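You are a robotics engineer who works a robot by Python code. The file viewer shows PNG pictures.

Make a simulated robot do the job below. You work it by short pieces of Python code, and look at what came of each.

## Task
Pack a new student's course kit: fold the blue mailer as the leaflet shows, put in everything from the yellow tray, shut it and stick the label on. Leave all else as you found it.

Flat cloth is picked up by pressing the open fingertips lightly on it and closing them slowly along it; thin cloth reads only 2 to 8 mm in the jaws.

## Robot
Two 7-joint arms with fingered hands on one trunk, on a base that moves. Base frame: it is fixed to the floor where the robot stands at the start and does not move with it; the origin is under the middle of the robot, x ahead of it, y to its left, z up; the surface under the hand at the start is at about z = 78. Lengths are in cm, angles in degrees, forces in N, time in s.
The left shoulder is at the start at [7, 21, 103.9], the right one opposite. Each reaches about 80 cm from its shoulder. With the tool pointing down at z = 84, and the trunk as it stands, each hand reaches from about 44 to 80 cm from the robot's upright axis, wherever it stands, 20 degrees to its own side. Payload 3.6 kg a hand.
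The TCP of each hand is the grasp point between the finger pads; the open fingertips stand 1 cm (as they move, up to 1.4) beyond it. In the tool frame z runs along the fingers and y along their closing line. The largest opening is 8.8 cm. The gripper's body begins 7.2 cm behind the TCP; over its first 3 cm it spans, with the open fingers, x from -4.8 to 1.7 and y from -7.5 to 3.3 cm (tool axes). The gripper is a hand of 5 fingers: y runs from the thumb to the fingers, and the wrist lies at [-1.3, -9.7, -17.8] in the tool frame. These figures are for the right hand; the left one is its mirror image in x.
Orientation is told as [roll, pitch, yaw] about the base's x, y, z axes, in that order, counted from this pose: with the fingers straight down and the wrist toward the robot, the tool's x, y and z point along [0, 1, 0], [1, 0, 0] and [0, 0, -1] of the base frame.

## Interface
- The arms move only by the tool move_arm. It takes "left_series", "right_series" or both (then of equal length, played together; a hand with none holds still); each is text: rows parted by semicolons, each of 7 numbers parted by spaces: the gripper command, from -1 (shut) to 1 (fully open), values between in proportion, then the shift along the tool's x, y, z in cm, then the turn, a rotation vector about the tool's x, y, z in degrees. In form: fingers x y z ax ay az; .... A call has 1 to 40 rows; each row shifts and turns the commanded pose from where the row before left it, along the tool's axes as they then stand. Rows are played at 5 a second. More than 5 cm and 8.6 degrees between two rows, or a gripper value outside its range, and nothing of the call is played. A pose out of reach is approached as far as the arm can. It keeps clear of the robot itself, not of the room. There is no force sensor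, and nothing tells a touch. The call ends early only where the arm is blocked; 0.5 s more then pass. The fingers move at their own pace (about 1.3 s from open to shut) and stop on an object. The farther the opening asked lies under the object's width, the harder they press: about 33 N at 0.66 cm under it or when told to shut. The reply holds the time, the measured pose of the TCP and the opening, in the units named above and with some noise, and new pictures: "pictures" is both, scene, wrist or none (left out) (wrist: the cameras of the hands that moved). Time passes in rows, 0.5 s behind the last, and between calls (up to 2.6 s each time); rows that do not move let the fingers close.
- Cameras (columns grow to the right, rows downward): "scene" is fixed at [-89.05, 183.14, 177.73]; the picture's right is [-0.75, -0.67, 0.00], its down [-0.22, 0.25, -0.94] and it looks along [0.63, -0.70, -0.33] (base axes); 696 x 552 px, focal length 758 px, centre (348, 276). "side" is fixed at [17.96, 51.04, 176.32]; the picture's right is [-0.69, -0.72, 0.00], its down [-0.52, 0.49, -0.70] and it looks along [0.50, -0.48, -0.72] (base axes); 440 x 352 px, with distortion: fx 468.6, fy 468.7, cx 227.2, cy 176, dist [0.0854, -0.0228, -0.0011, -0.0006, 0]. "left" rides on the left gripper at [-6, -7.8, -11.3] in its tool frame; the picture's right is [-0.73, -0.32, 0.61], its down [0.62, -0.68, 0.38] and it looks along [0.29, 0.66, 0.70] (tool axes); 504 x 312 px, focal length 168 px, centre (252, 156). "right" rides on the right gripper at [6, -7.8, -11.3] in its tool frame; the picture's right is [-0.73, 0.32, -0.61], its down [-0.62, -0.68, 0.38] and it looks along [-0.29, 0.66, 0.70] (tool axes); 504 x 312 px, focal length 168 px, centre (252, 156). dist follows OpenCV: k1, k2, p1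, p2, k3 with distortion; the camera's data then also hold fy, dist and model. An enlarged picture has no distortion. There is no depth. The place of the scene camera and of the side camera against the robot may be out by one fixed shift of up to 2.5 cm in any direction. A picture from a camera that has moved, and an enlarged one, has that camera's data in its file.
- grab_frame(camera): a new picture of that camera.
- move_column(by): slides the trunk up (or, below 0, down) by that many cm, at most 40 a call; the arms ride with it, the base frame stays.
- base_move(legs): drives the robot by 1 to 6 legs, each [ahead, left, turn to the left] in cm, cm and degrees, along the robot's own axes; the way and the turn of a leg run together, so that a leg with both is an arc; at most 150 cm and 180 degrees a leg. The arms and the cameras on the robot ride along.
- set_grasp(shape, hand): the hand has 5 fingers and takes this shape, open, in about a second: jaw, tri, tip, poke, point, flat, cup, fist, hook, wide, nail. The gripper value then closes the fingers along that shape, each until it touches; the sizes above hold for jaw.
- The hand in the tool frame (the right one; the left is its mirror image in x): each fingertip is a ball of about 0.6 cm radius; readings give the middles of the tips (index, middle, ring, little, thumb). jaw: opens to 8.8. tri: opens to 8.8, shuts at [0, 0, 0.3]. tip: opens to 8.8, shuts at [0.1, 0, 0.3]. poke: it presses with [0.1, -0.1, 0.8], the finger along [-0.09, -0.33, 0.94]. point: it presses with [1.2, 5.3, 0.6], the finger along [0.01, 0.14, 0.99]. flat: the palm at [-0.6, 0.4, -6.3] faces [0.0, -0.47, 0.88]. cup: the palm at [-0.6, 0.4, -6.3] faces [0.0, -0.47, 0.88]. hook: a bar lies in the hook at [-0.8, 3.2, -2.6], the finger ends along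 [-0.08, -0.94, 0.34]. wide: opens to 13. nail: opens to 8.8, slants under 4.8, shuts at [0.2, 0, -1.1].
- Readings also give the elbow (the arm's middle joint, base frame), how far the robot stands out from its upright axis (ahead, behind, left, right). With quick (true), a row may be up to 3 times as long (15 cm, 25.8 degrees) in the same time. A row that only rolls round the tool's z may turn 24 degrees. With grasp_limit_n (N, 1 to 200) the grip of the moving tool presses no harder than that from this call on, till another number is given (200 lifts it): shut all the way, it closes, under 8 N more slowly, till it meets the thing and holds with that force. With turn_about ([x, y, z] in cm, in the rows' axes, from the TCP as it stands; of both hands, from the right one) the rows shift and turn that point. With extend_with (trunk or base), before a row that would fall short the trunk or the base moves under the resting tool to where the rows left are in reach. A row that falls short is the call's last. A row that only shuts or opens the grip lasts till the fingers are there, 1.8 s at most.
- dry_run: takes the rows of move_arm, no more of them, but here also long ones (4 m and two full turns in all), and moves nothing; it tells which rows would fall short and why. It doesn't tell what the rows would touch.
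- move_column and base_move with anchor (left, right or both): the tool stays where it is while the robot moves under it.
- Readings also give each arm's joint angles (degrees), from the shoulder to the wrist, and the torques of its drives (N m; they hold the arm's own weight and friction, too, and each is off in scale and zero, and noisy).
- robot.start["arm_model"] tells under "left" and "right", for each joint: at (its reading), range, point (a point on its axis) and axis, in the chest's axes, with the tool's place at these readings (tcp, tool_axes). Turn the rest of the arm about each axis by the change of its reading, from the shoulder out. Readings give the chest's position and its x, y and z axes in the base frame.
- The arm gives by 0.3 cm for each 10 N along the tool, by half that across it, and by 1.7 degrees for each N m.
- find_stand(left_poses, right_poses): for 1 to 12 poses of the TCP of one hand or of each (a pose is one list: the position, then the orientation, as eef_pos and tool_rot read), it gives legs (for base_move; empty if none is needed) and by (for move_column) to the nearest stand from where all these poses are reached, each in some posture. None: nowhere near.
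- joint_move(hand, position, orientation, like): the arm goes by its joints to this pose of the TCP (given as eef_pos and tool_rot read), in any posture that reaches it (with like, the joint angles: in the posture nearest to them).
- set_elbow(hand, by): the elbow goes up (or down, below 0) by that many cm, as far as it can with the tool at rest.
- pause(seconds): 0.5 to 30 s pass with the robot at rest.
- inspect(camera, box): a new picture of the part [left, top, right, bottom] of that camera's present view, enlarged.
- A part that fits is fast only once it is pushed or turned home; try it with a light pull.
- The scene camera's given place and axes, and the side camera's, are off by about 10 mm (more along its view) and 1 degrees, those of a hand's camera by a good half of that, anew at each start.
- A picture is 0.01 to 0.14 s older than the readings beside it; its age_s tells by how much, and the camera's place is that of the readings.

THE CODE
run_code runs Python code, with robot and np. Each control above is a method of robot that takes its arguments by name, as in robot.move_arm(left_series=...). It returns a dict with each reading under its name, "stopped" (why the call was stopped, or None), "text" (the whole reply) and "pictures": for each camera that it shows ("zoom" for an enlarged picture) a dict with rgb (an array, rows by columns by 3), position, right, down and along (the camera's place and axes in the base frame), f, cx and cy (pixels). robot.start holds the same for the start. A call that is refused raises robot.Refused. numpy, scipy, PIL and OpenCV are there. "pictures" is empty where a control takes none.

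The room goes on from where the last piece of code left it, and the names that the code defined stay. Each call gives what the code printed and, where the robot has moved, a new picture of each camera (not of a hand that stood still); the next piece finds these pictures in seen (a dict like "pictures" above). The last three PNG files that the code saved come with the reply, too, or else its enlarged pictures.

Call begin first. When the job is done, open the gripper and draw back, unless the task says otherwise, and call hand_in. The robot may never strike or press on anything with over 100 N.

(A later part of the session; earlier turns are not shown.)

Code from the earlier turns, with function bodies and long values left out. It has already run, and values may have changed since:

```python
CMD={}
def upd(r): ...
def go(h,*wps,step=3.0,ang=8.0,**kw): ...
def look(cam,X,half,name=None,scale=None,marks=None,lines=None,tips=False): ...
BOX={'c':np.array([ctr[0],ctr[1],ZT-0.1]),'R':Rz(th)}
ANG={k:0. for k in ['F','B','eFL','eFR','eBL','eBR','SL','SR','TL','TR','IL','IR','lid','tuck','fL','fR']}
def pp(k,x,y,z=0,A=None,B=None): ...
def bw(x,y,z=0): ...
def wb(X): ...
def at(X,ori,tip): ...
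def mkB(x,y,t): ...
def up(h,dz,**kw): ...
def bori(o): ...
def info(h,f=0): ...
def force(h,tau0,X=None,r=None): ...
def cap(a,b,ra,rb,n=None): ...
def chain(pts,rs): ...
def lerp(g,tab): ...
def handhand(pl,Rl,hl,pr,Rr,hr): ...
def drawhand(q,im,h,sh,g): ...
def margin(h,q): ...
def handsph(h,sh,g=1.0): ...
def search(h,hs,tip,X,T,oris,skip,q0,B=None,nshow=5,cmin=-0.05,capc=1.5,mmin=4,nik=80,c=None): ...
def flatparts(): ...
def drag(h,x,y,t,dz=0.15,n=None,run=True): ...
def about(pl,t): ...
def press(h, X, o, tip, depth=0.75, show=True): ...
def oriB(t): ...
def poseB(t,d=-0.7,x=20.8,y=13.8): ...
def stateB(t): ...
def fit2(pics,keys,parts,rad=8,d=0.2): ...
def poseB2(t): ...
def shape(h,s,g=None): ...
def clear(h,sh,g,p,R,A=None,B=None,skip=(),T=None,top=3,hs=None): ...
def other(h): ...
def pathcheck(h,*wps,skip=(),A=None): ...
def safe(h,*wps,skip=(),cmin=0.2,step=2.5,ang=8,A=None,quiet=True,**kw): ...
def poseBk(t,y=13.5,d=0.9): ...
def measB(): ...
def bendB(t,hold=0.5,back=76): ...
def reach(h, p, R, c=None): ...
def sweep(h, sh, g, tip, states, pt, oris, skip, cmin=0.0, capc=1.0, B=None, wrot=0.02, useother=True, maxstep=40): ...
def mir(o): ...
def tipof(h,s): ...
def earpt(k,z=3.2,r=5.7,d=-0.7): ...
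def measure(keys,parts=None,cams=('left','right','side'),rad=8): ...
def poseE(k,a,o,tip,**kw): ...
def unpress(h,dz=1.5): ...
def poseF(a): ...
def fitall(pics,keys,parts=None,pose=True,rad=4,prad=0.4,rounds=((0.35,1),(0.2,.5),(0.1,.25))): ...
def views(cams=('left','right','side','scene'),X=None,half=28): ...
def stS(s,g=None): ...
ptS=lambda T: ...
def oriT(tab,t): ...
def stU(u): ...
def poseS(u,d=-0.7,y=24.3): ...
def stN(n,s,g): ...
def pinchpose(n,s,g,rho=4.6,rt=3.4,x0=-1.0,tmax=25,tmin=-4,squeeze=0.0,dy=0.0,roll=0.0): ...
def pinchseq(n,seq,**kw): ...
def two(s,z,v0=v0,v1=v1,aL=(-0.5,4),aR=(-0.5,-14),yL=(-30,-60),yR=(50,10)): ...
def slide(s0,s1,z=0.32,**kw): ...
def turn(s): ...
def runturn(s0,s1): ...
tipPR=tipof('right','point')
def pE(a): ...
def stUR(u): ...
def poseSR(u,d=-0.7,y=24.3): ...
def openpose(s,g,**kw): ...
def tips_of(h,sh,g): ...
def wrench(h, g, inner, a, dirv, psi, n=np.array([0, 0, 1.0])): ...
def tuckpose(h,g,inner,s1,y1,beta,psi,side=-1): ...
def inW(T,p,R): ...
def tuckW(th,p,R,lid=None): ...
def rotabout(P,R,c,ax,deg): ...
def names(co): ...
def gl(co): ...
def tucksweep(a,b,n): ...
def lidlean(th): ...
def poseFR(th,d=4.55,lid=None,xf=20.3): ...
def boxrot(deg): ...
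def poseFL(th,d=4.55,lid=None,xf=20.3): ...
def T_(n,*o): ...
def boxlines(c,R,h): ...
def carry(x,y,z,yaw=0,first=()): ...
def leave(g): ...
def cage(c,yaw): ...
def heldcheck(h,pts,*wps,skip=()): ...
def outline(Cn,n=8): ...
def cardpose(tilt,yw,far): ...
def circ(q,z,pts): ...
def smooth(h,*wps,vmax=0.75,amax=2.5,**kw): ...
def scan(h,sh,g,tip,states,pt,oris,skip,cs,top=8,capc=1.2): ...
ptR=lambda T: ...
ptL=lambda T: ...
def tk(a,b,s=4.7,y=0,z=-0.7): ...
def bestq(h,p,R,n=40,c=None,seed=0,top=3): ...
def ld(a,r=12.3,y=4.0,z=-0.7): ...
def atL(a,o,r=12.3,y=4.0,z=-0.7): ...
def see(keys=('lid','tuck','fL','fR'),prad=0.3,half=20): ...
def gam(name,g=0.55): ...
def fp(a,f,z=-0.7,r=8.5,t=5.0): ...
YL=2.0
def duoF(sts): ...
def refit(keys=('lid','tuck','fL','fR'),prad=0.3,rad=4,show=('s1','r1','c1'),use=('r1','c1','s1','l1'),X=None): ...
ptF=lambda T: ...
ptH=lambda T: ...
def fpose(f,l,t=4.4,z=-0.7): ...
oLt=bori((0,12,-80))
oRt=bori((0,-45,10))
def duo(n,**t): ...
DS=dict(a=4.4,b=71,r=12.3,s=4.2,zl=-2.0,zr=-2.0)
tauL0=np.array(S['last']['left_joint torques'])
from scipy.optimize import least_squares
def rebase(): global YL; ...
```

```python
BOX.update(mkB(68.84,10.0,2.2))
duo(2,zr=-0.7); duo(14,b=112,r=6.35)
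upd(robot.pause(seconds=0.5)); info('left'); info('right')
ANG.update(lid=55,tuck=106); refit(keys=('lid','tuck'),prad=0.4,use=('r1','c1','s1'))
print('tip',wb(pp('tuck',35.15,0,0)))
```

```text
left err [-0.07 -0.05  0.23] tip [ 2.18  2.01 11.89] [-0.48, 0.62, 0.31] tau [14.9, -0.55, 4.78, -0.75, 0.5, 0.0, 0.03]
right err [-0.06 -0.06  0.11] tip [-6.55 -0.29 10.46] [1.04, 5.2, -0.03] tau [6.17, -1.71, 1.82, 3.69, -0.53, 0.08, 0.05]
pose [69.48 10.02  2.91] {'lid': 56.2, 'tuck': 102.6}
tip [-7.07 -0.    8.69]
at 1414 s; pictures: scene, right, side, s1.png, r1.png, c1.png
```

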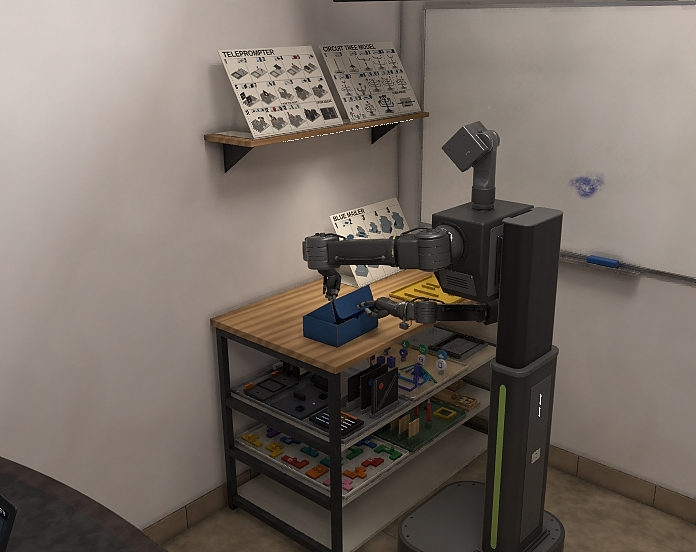

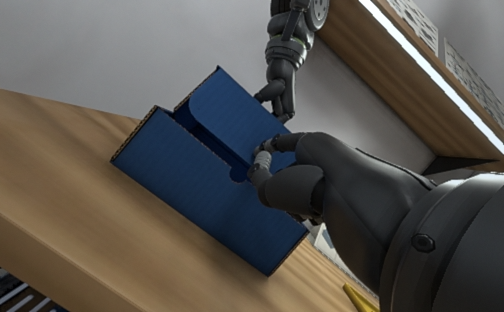

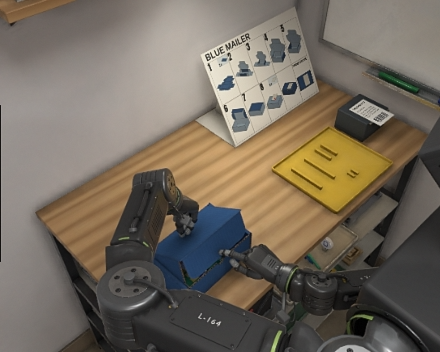

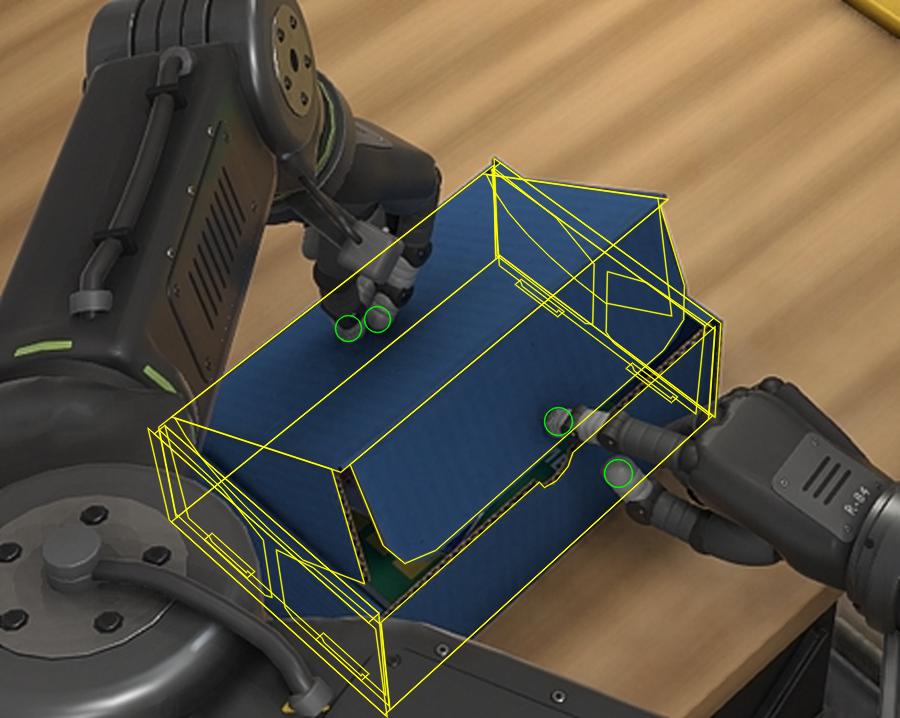

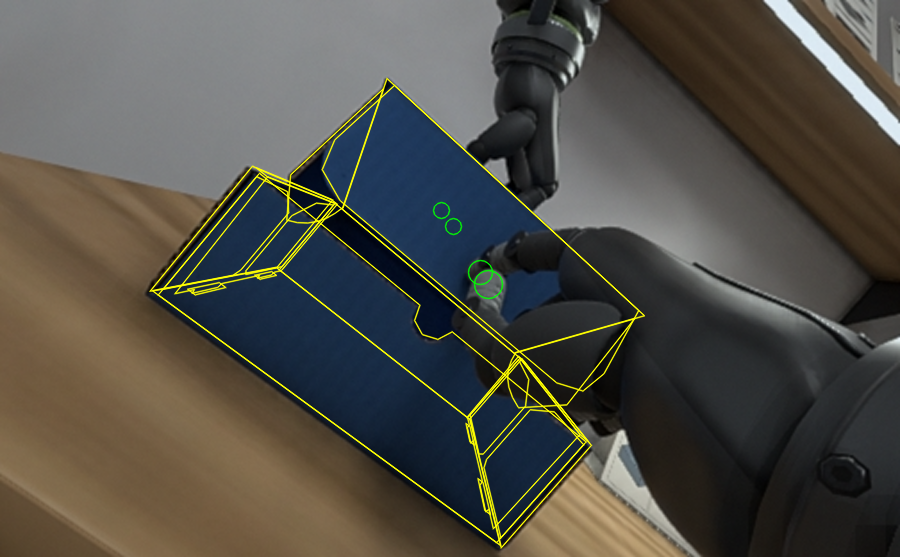

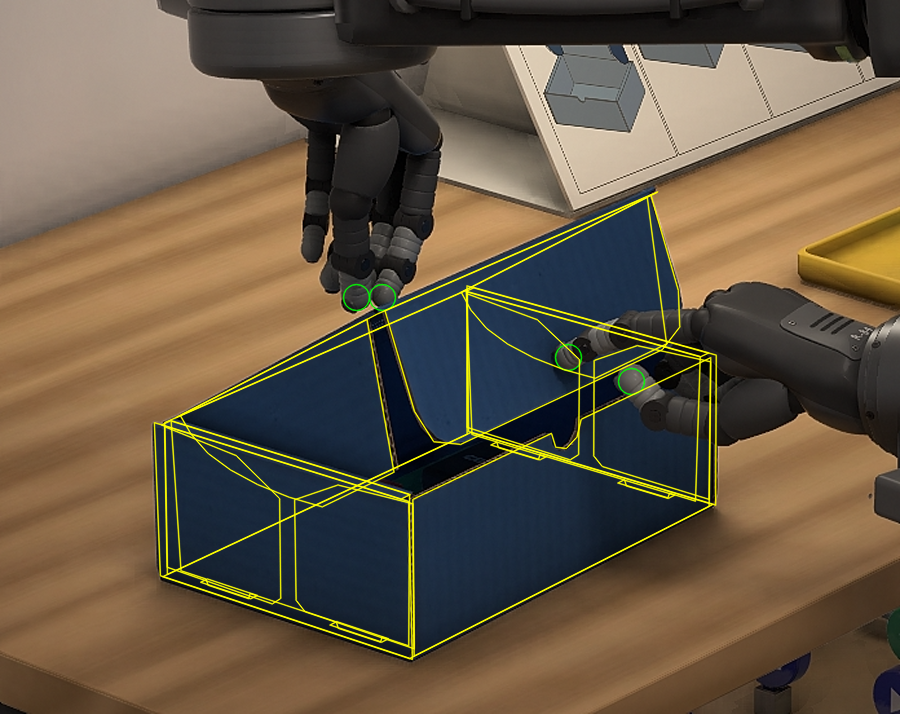

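```python
BOX.update(mkB(69.47,10.02,2.85)); rebase()
duo(6,b=DS['b']+6.5,a=DS['a']+0.7,s=DS['s']-0.1,r=DS['r']+0.1)
upd(robot.pause(seconds=0.5)); info('left'); info('right')
ANG.update(lid=57,tuck=106); refit(keys=('lid','tuck'),prad=0.3,use=('r1','c1','s1'))
print('tip',wb(pp('tuck',35.15,0,0)))
```

```text
{'a': np.float64(56.93), 'b': np.float64(104.76), 'r': np.float64(6.82), 's': np.float64(4.84), 'zl': -0.7, 'zr': -0.7} YL 1.95 yr 0.08
left err [ 0.07 -0.08  0.31] tip [ 1.61  1.86 11.83] [-0.46, 0.74, 0.4] tau [13.33, -1.95, 4.71, -0.27, 0.9, -0.28, 0.09]
right err [0.01 0.08 0.13] tip [-6.53  0.02 10.23] [1.18, 5.29, 0.02] tau [6.56, -1.53, 2.29, 4.31, -0.92, -0.07, 0.1]
pose [69.63 10.1   3.4 ] {'lid': 57.0, 'tuck': 107.9}
tip [-6.5  -0.    8.32]
at 1417 s; pictures: scene, right, side, s1.png, r1.png, c1.png
```

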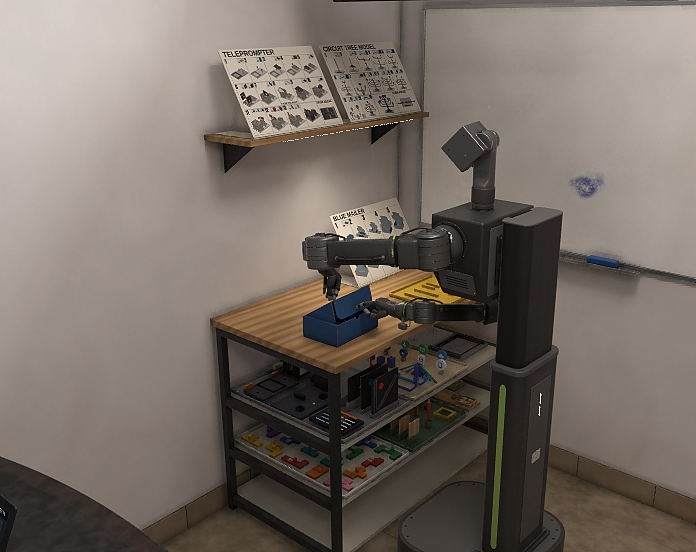

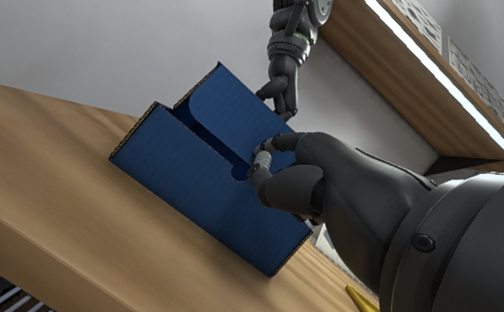

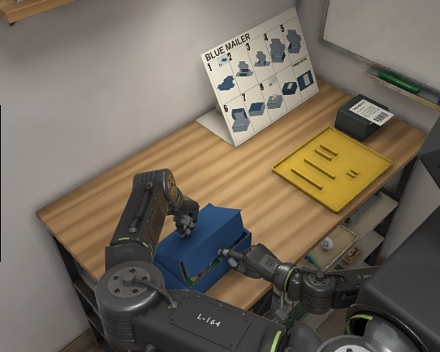

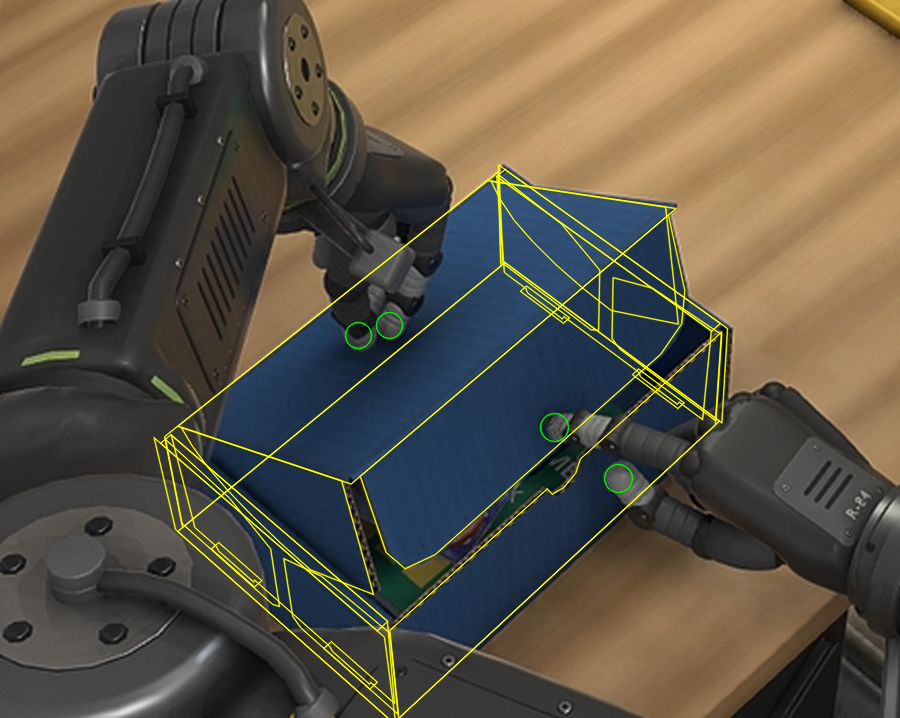

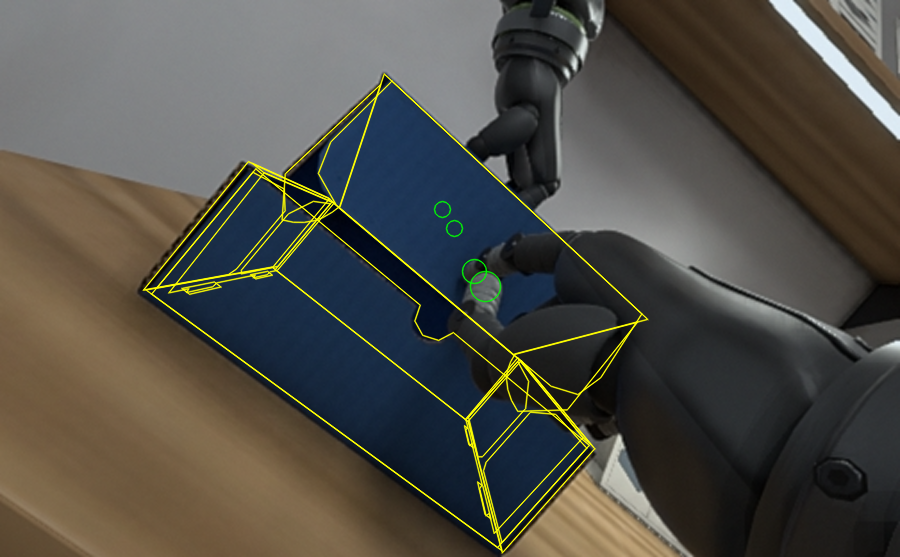

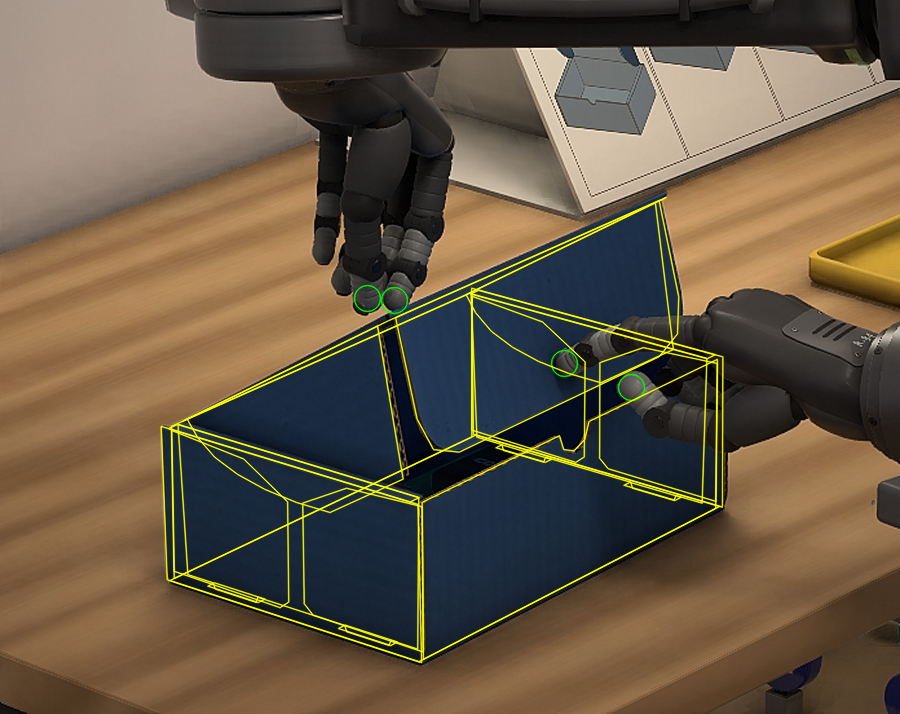

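```python
BOX.update(mkB(69.6,10.08,3.3)); rebase()
print(clear('right','point',1,*at(tk(DS['a']+9,DS['b'],DS['s']),oRt,tipPR),A=dict(lid=66,tuck=108),skip=[('f0 t0','tuck')]))
duo(9,a=DS['a']+9,b=DS['b']+0.5)
upd(robot.pause(seconds=0.5)); info('left'); info('right')
ANG.update(lid=65.5,tuck=107); refit(keys=('lid','tuck'),prad=0.3,use=('r1','c1','s1'))
print('tip',wb(pp('tuck',35.15,0,0)))
look('scene',bw(-6,3,8),9,'c2'); gam('c2',0.7)
```

```text
{'a': np.float64(58.13), 'b': np.float64(109.69), 'r': np.float64(7.02), 's': np.float64(4.66), 'zl': -0.7, 'zr': -0.7} YL 1.89 yr -0.0
[(0.52, 't0', 'F'), (3.24, 'f1', 'tuck'), (3.99, 'f0', 'lid')]
left err [ 0.   -0.08  0.31] tip [ 0.81  1.88 11.  ] [-0.47, 0.65, 0.32] tau [13.78, -0.91, 4.85, -0.86, 0.43, 0.01, 0.0]
right err [ 0.06 -0.16  0.09] tip [-6.74 -0.21  8.09] [1.18, 5.43, 0.05] tau [6.17, -1.82, 1.98, 4.45, -0.77, -0.05, 0.06]
pose [69.56  9.99  3.2 ] {'lid': 65.5, 'tuck': 110.8}
tip [-6.16  0.    6.28]
at 1420 s; pictures: scene, right, left, side, r1.png, c1.png, c2.png
```

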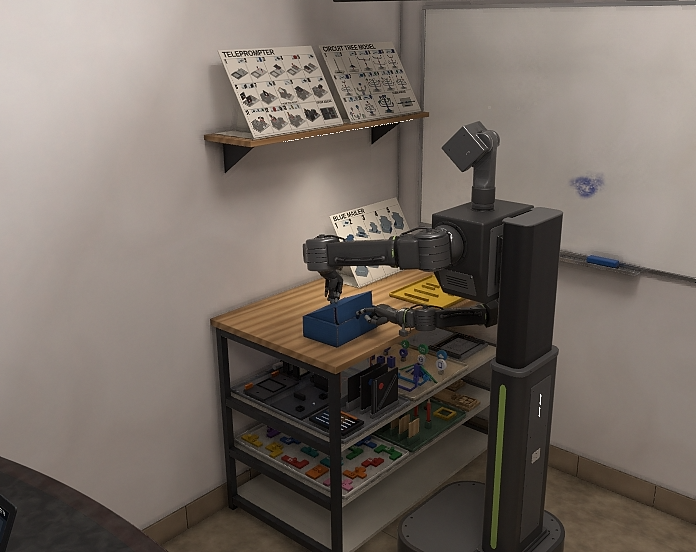

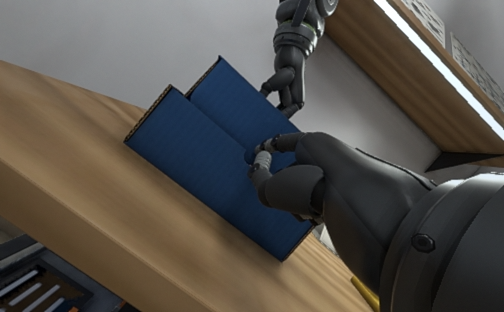

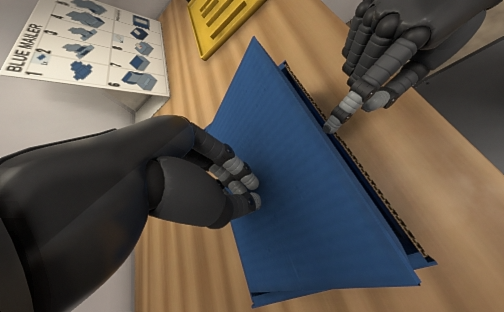

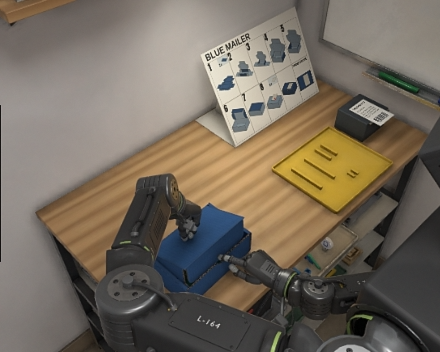

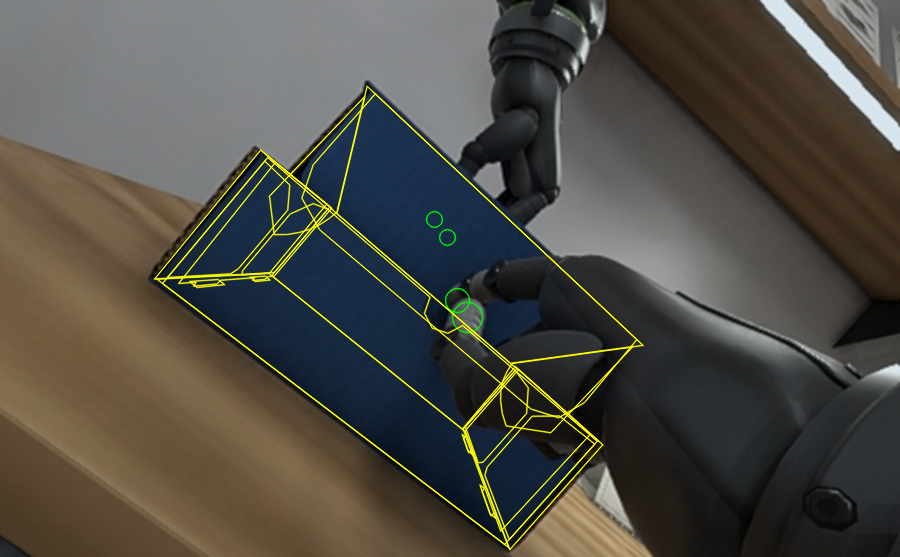

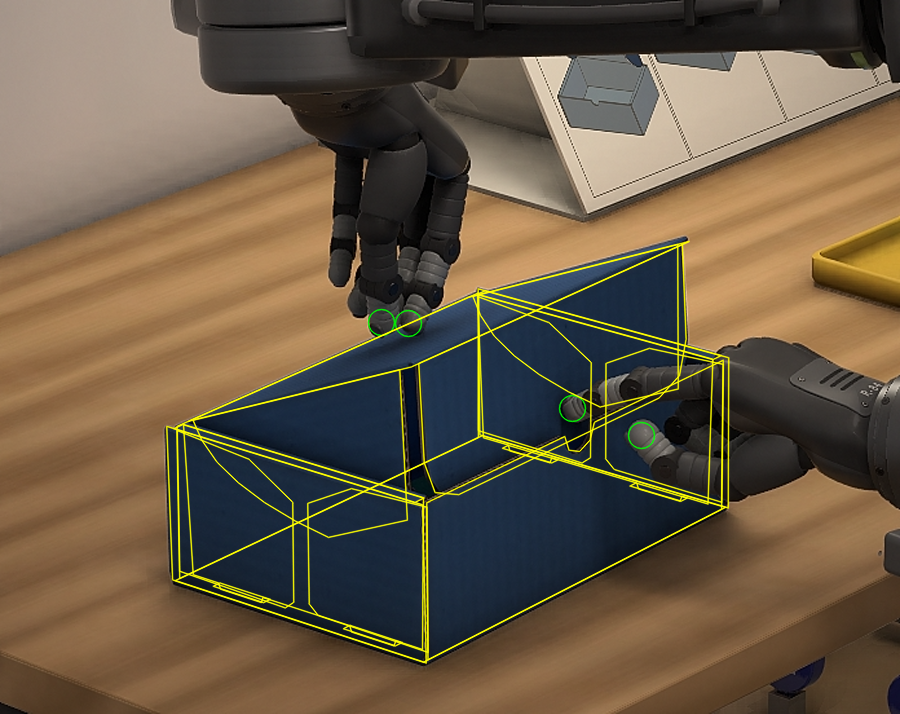

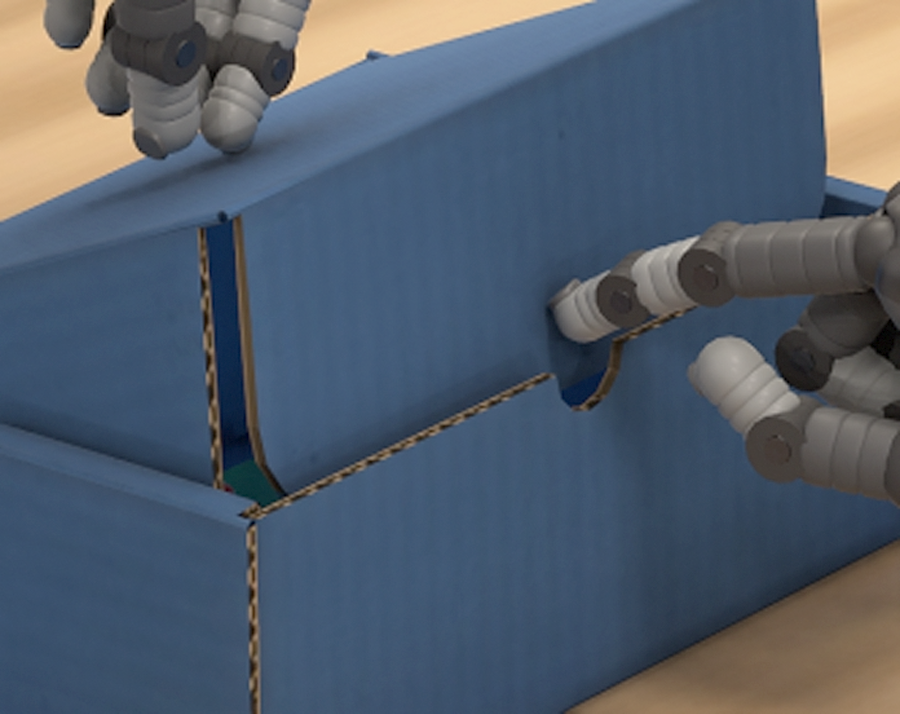

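```python
bx=BOX['R'][:,0]; by=BOX['R'][:,1]
go('right',(CMD['right'][0]-bx*1.2+[0,0,0.3],None),step=0.3,quiet=True)
go('right',(CMD['right'][0]-bx*2.5-by*2+[0,0,1.5],None),step=1,quiet=True)
a0,r0=DS['a'],DS['r']
go('left',*[atL(a,oLt,r,YL) for a,r in [(70,7.2),(74,7.8),(76,9),(77,10.5),(78,11.3),(81,11.4)]],step=0.35,quiet=True)
upd(robot.pause(seconds=0.5)); info('left'); print('F',force('left',tauL0).round(1))
ANG.update(lid=79,tuck=98); refit(keys=('lid',),prad=0.3,use=('r1','c1','s1'))
```

```text
left err [ 0.04 -0.08  0.31] tip [-4.14  1.94 10.01] [-0.5, 0.59, 0.34] tau [12.4, -0.22, 4.92, -0.5, 0.45, 0.12, 0.05]
F [-0.6 -1.4 -6.1]
pose [69.16 10.07  4.15] {'lid': 79.0}
at 1427 s; pictures: scene, right, left, side, s1.png, r1.png, c1.png
```

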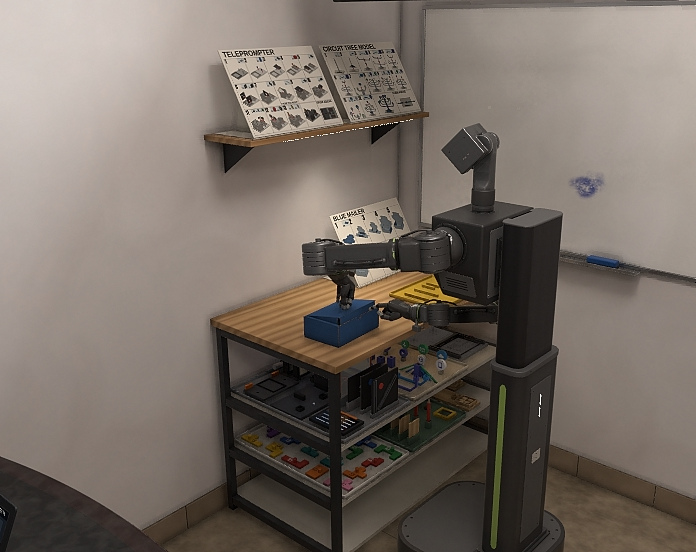

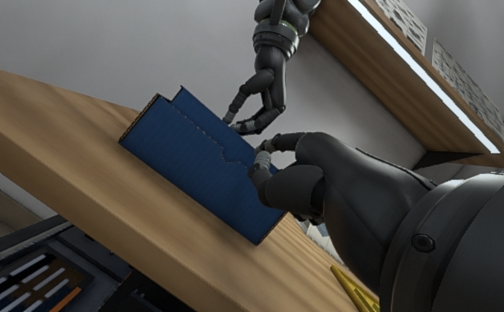

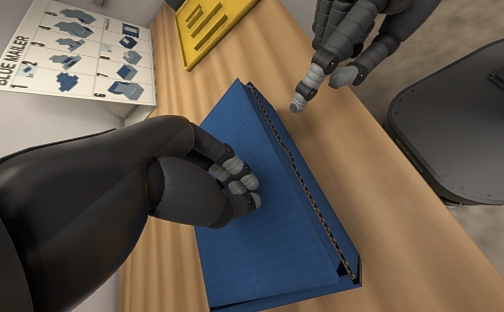

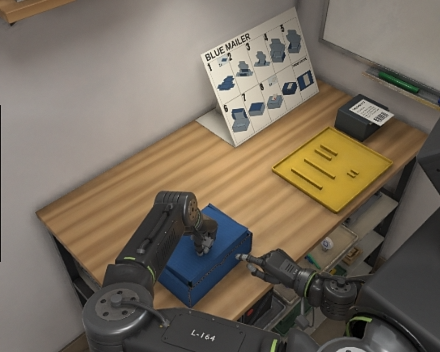

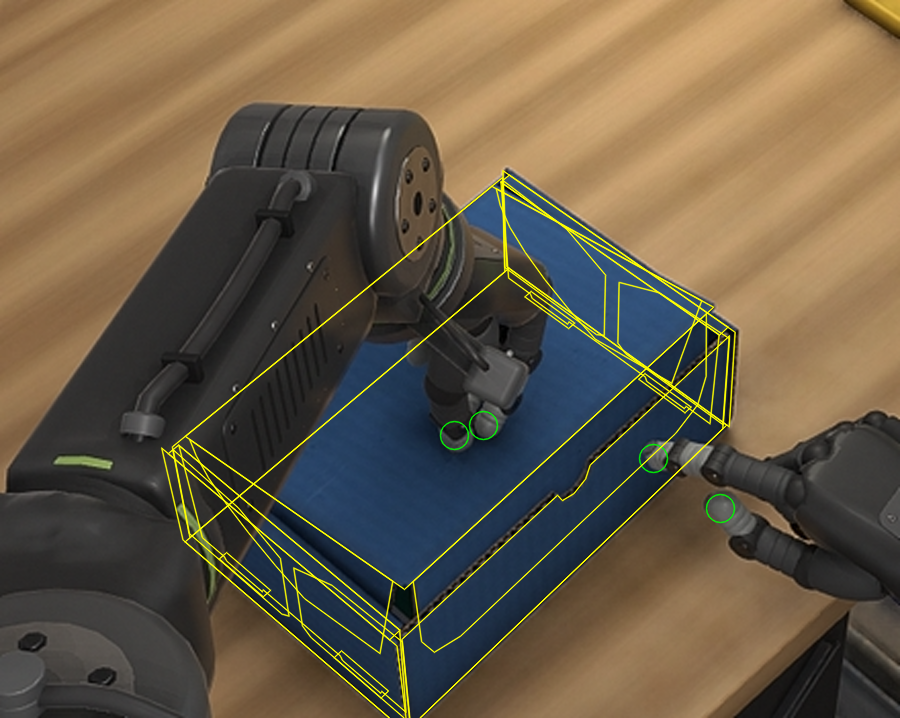

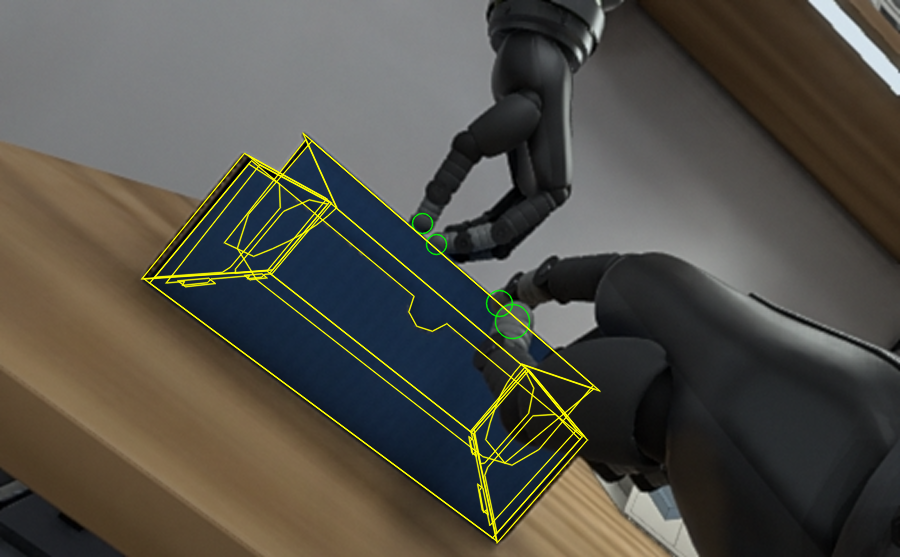

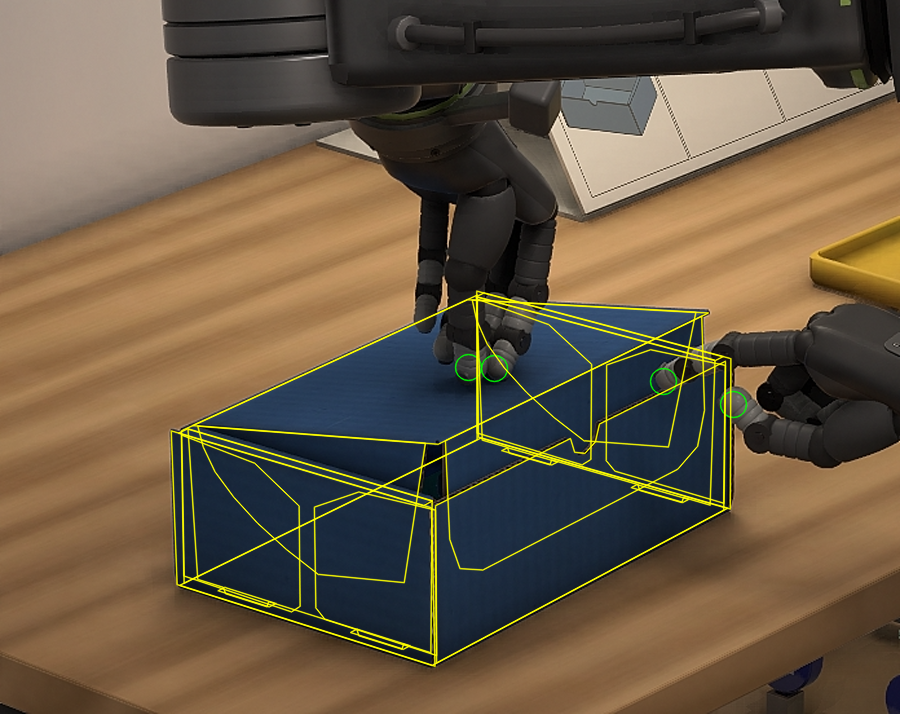

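```python
BOX.update(mkB(69.15,10.07,4.15))
s=least_squares(lambda v:atL(v[0],oLt,v[1],v[2])[0]-CMD['left'][0],[81,11.4,YL]); print(s.x); r0,YL=s.x[1],s.x[2]
go('right',(CMD['right'][0]+[-1.5,-3,2],None),quiet=True)
for a in (86,90,92.5,94.5):
    go('left',atL(a,oLt,r0,YL),step=0.3,quiet=True); info('left'); print(a,'F',force('left',tauL0).round(1))
upd(robot.pause(seconds=3)); info('left'); print('F',force('left',tauL0).round(1))
ANG.update(lid=90.5,tuck=89); refit(keys=('lid',),prad=0.2,rad=2,use=('r1','c1','s1'))
```

```text
[80.68 10.97  1.85]
left err [-0.1  -0.08  0.31] tip [-3.99  1.71  8.88] [-0.51, 0.81, 0.43] tau [13.04, 0.11, 4.89, -0.94, 0.17, 0.31, -0.01]
86 F [ 1.1 -1.3 -6.3]
left err [-0.11 -0.06  0.23] tip [-4.04  1.84  8.2 ] [-0.47, 0.67, 0.29] tau [12.63, -0.63, 4.96, -1.19, 0.18, 0.18, -0.03]
90 F [ 0.7 -1.4 -6.9]
left err [-0.03 -0.05  0.2 ] tip [-3.97  1.85  7.69] [-0.47, 0.67, 0.29] tau [14.27, -0.58, 5.13, -1.13, 0.3, 0.26, 0.0]
92.5 F [ 0.5 -1.1 -4.1]
left err [-0.05 -0.13  0.47] tip [-4.01  1.78  7.58] [-0.49, 0.65, 0.29] tau [11.35, -0.35, 3.64, -0.94, 0.19, -0.09, -0.06]
94.5 F [-0.1 -1.  -9.5]
left err [-0.05 -0.1   0.48] tip [-4.    1.77  7.59] [-0.49, 0.69, 0.28] tau [10.97, -0.37, 3.47, -0.93, 0.3, 0.05, -0.02]
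F [  0.1  -1.8 -10.3]
pose [69.09 10.07  3.87] {'lid': 89.6}
at 1436 s; pictures: scene, right, left, side, s1.png, r1.png, c1.png
```

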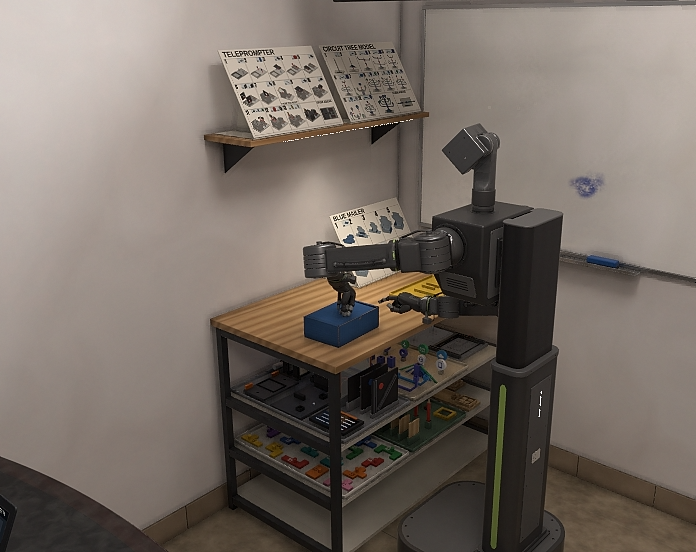

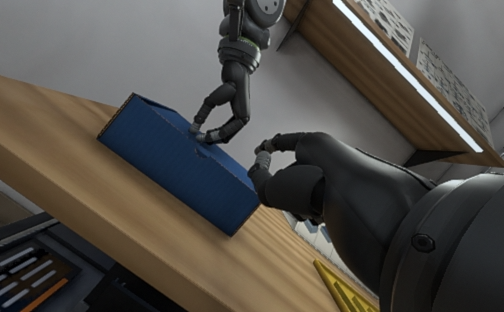

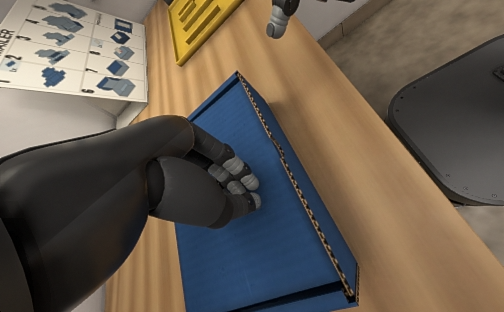

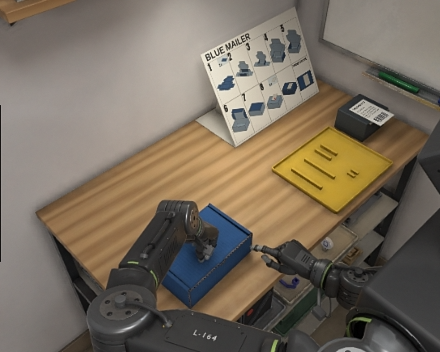

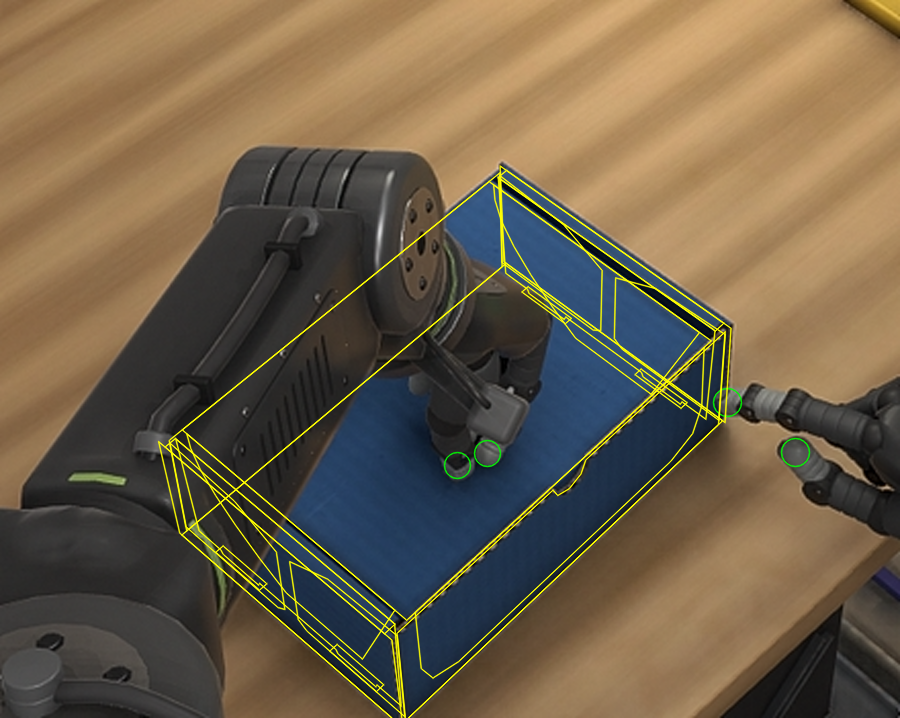

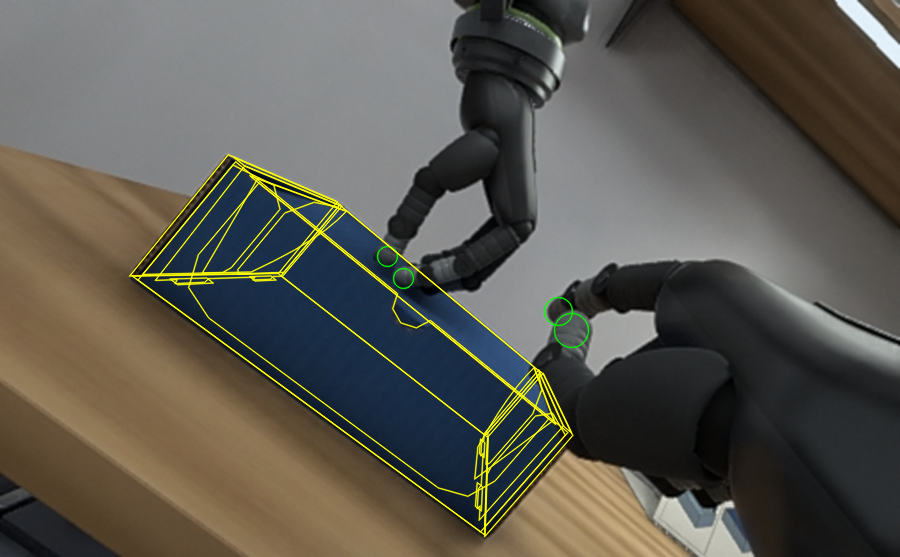

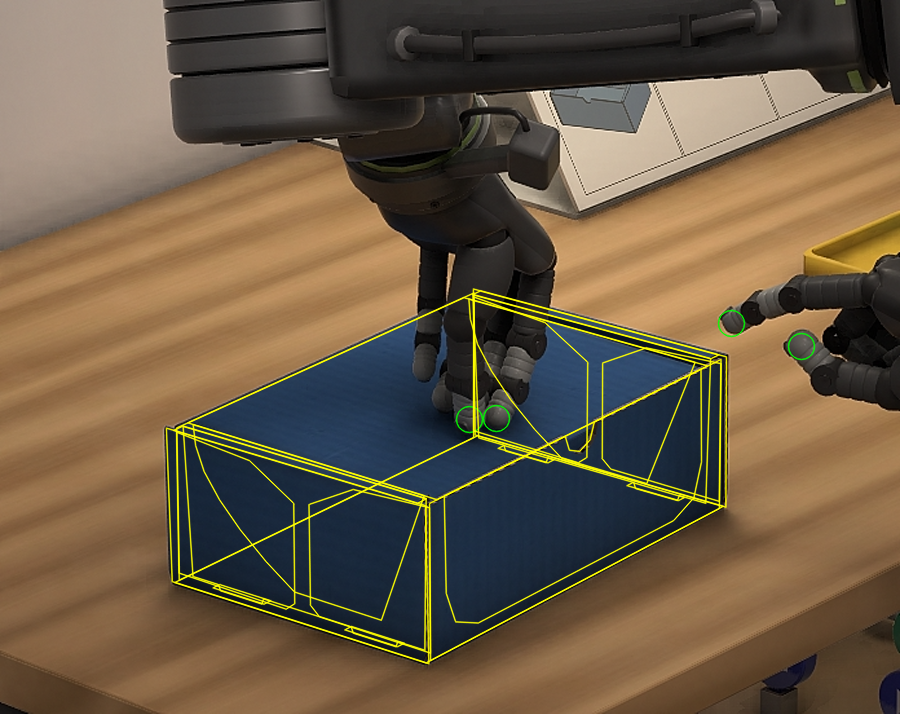

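```python
go('left',(CMD['left'][0]+[0,0,2.0],None),step=0.2,quiet=True)
go('left',(CMD['left'][0]+[0,0,4.0],None),(CMD['left'][0]+[-2,14,7],bori((0,5,-70))),quiet=True); upd(robot.pause(seconds=3))
refit(keys=('lid',),prad=0.15,rad=2,use=('r1','c1','s1','l1'),show=())
look('scene',bw(0,0,6),15,'c2'); look('side',bw(0,0,6),15,'s2'); look('right',bw(-6,-3,7),12,'r2')
for n in ('c2','s2','r2'): gam(n,0.7)
```

```text
pose [69.08 10.08  3.95] {'lid': 89.6}
at 1443 s; pictures: scene, left, side, c2.png, s2.png, r2.png
```

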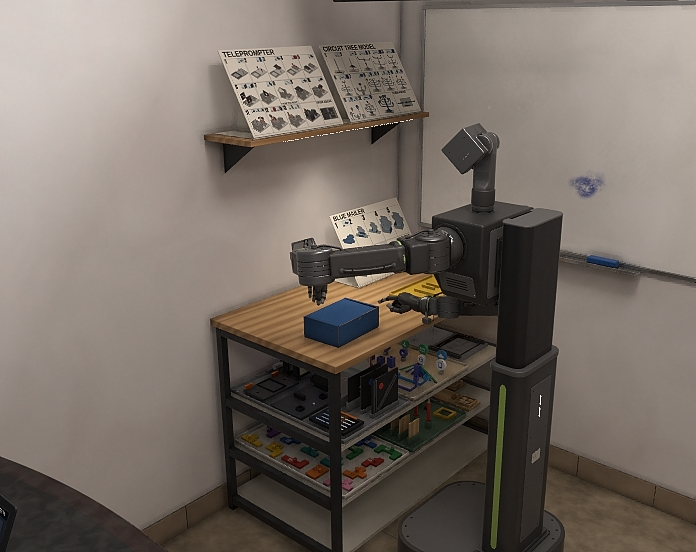

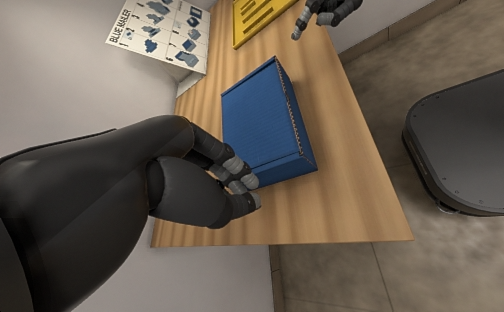

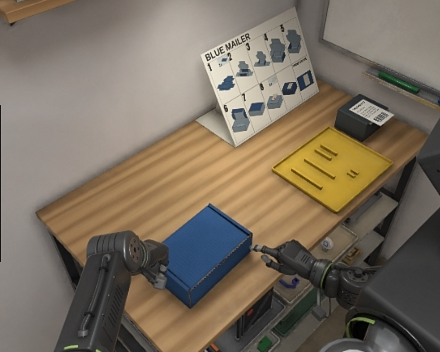

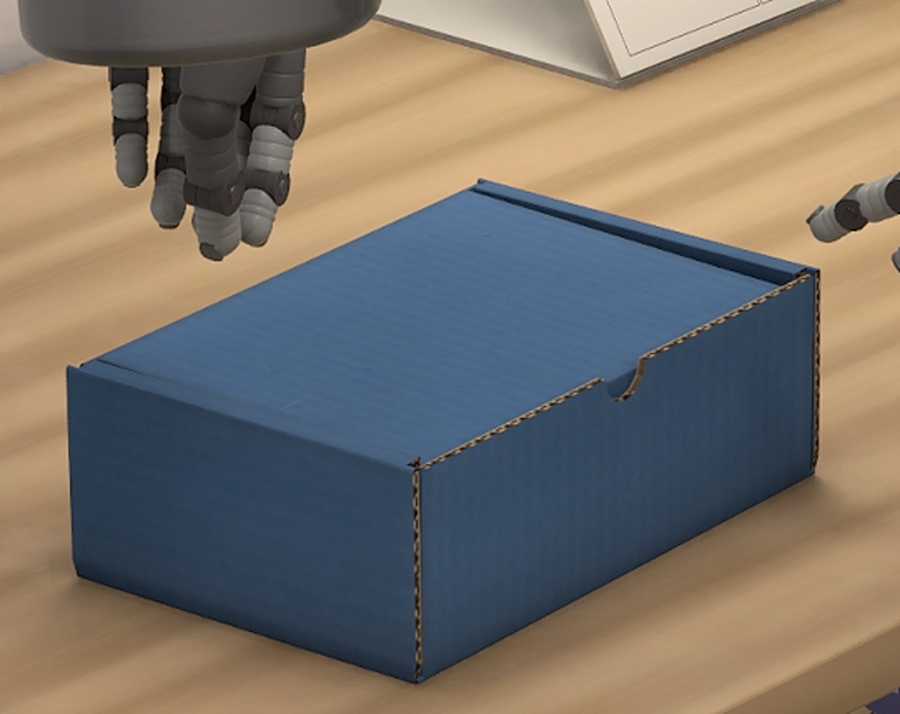

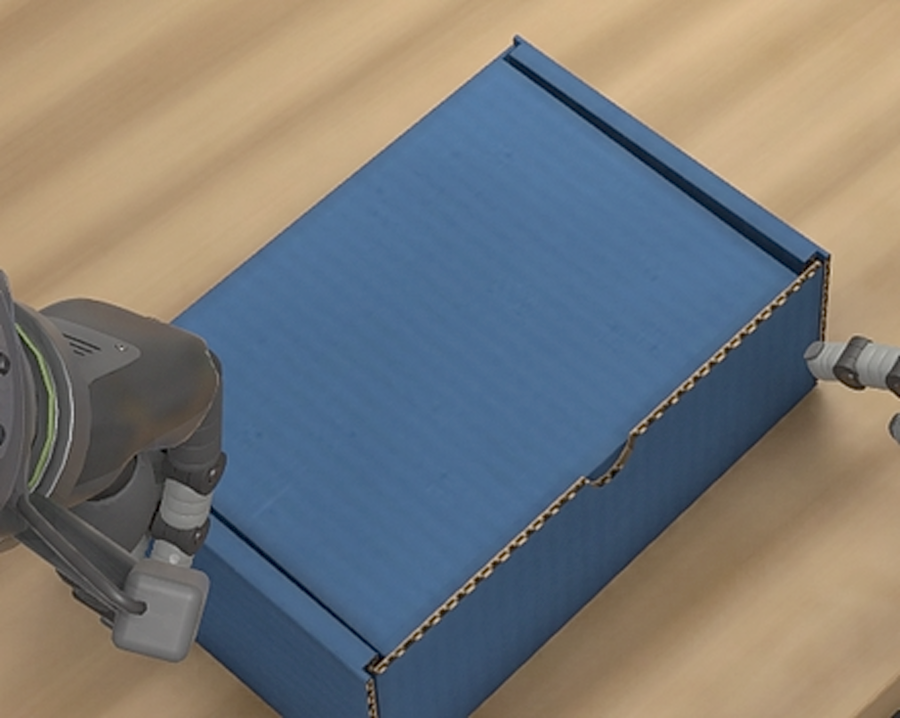

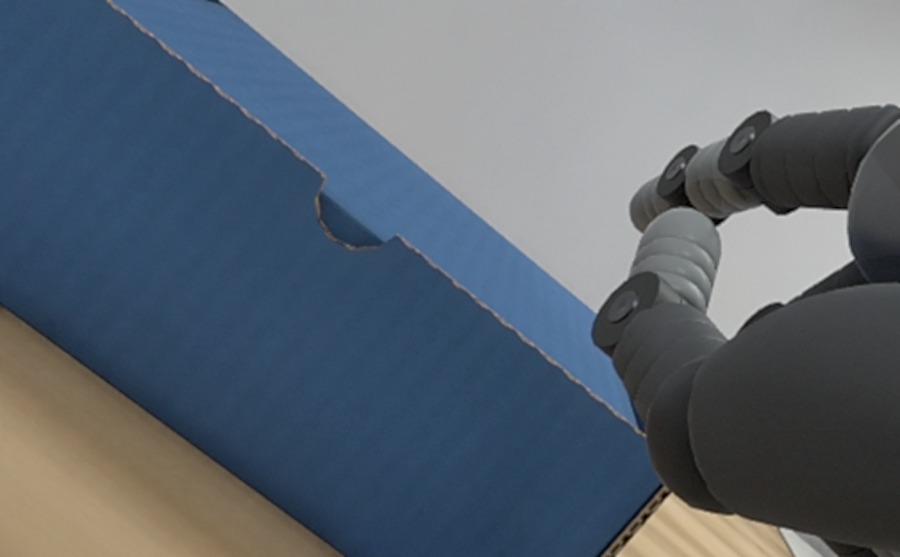

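```python
look('side',[69,-61,85],12,'d1'); gam('d1',0.75)
look('side',[96,-53,88],10,'lf2'); look('right',[69,-61,85],14,'d2')
```

```text
at 1443 s; pictures: d1.png, lf2.png, d2.png
```

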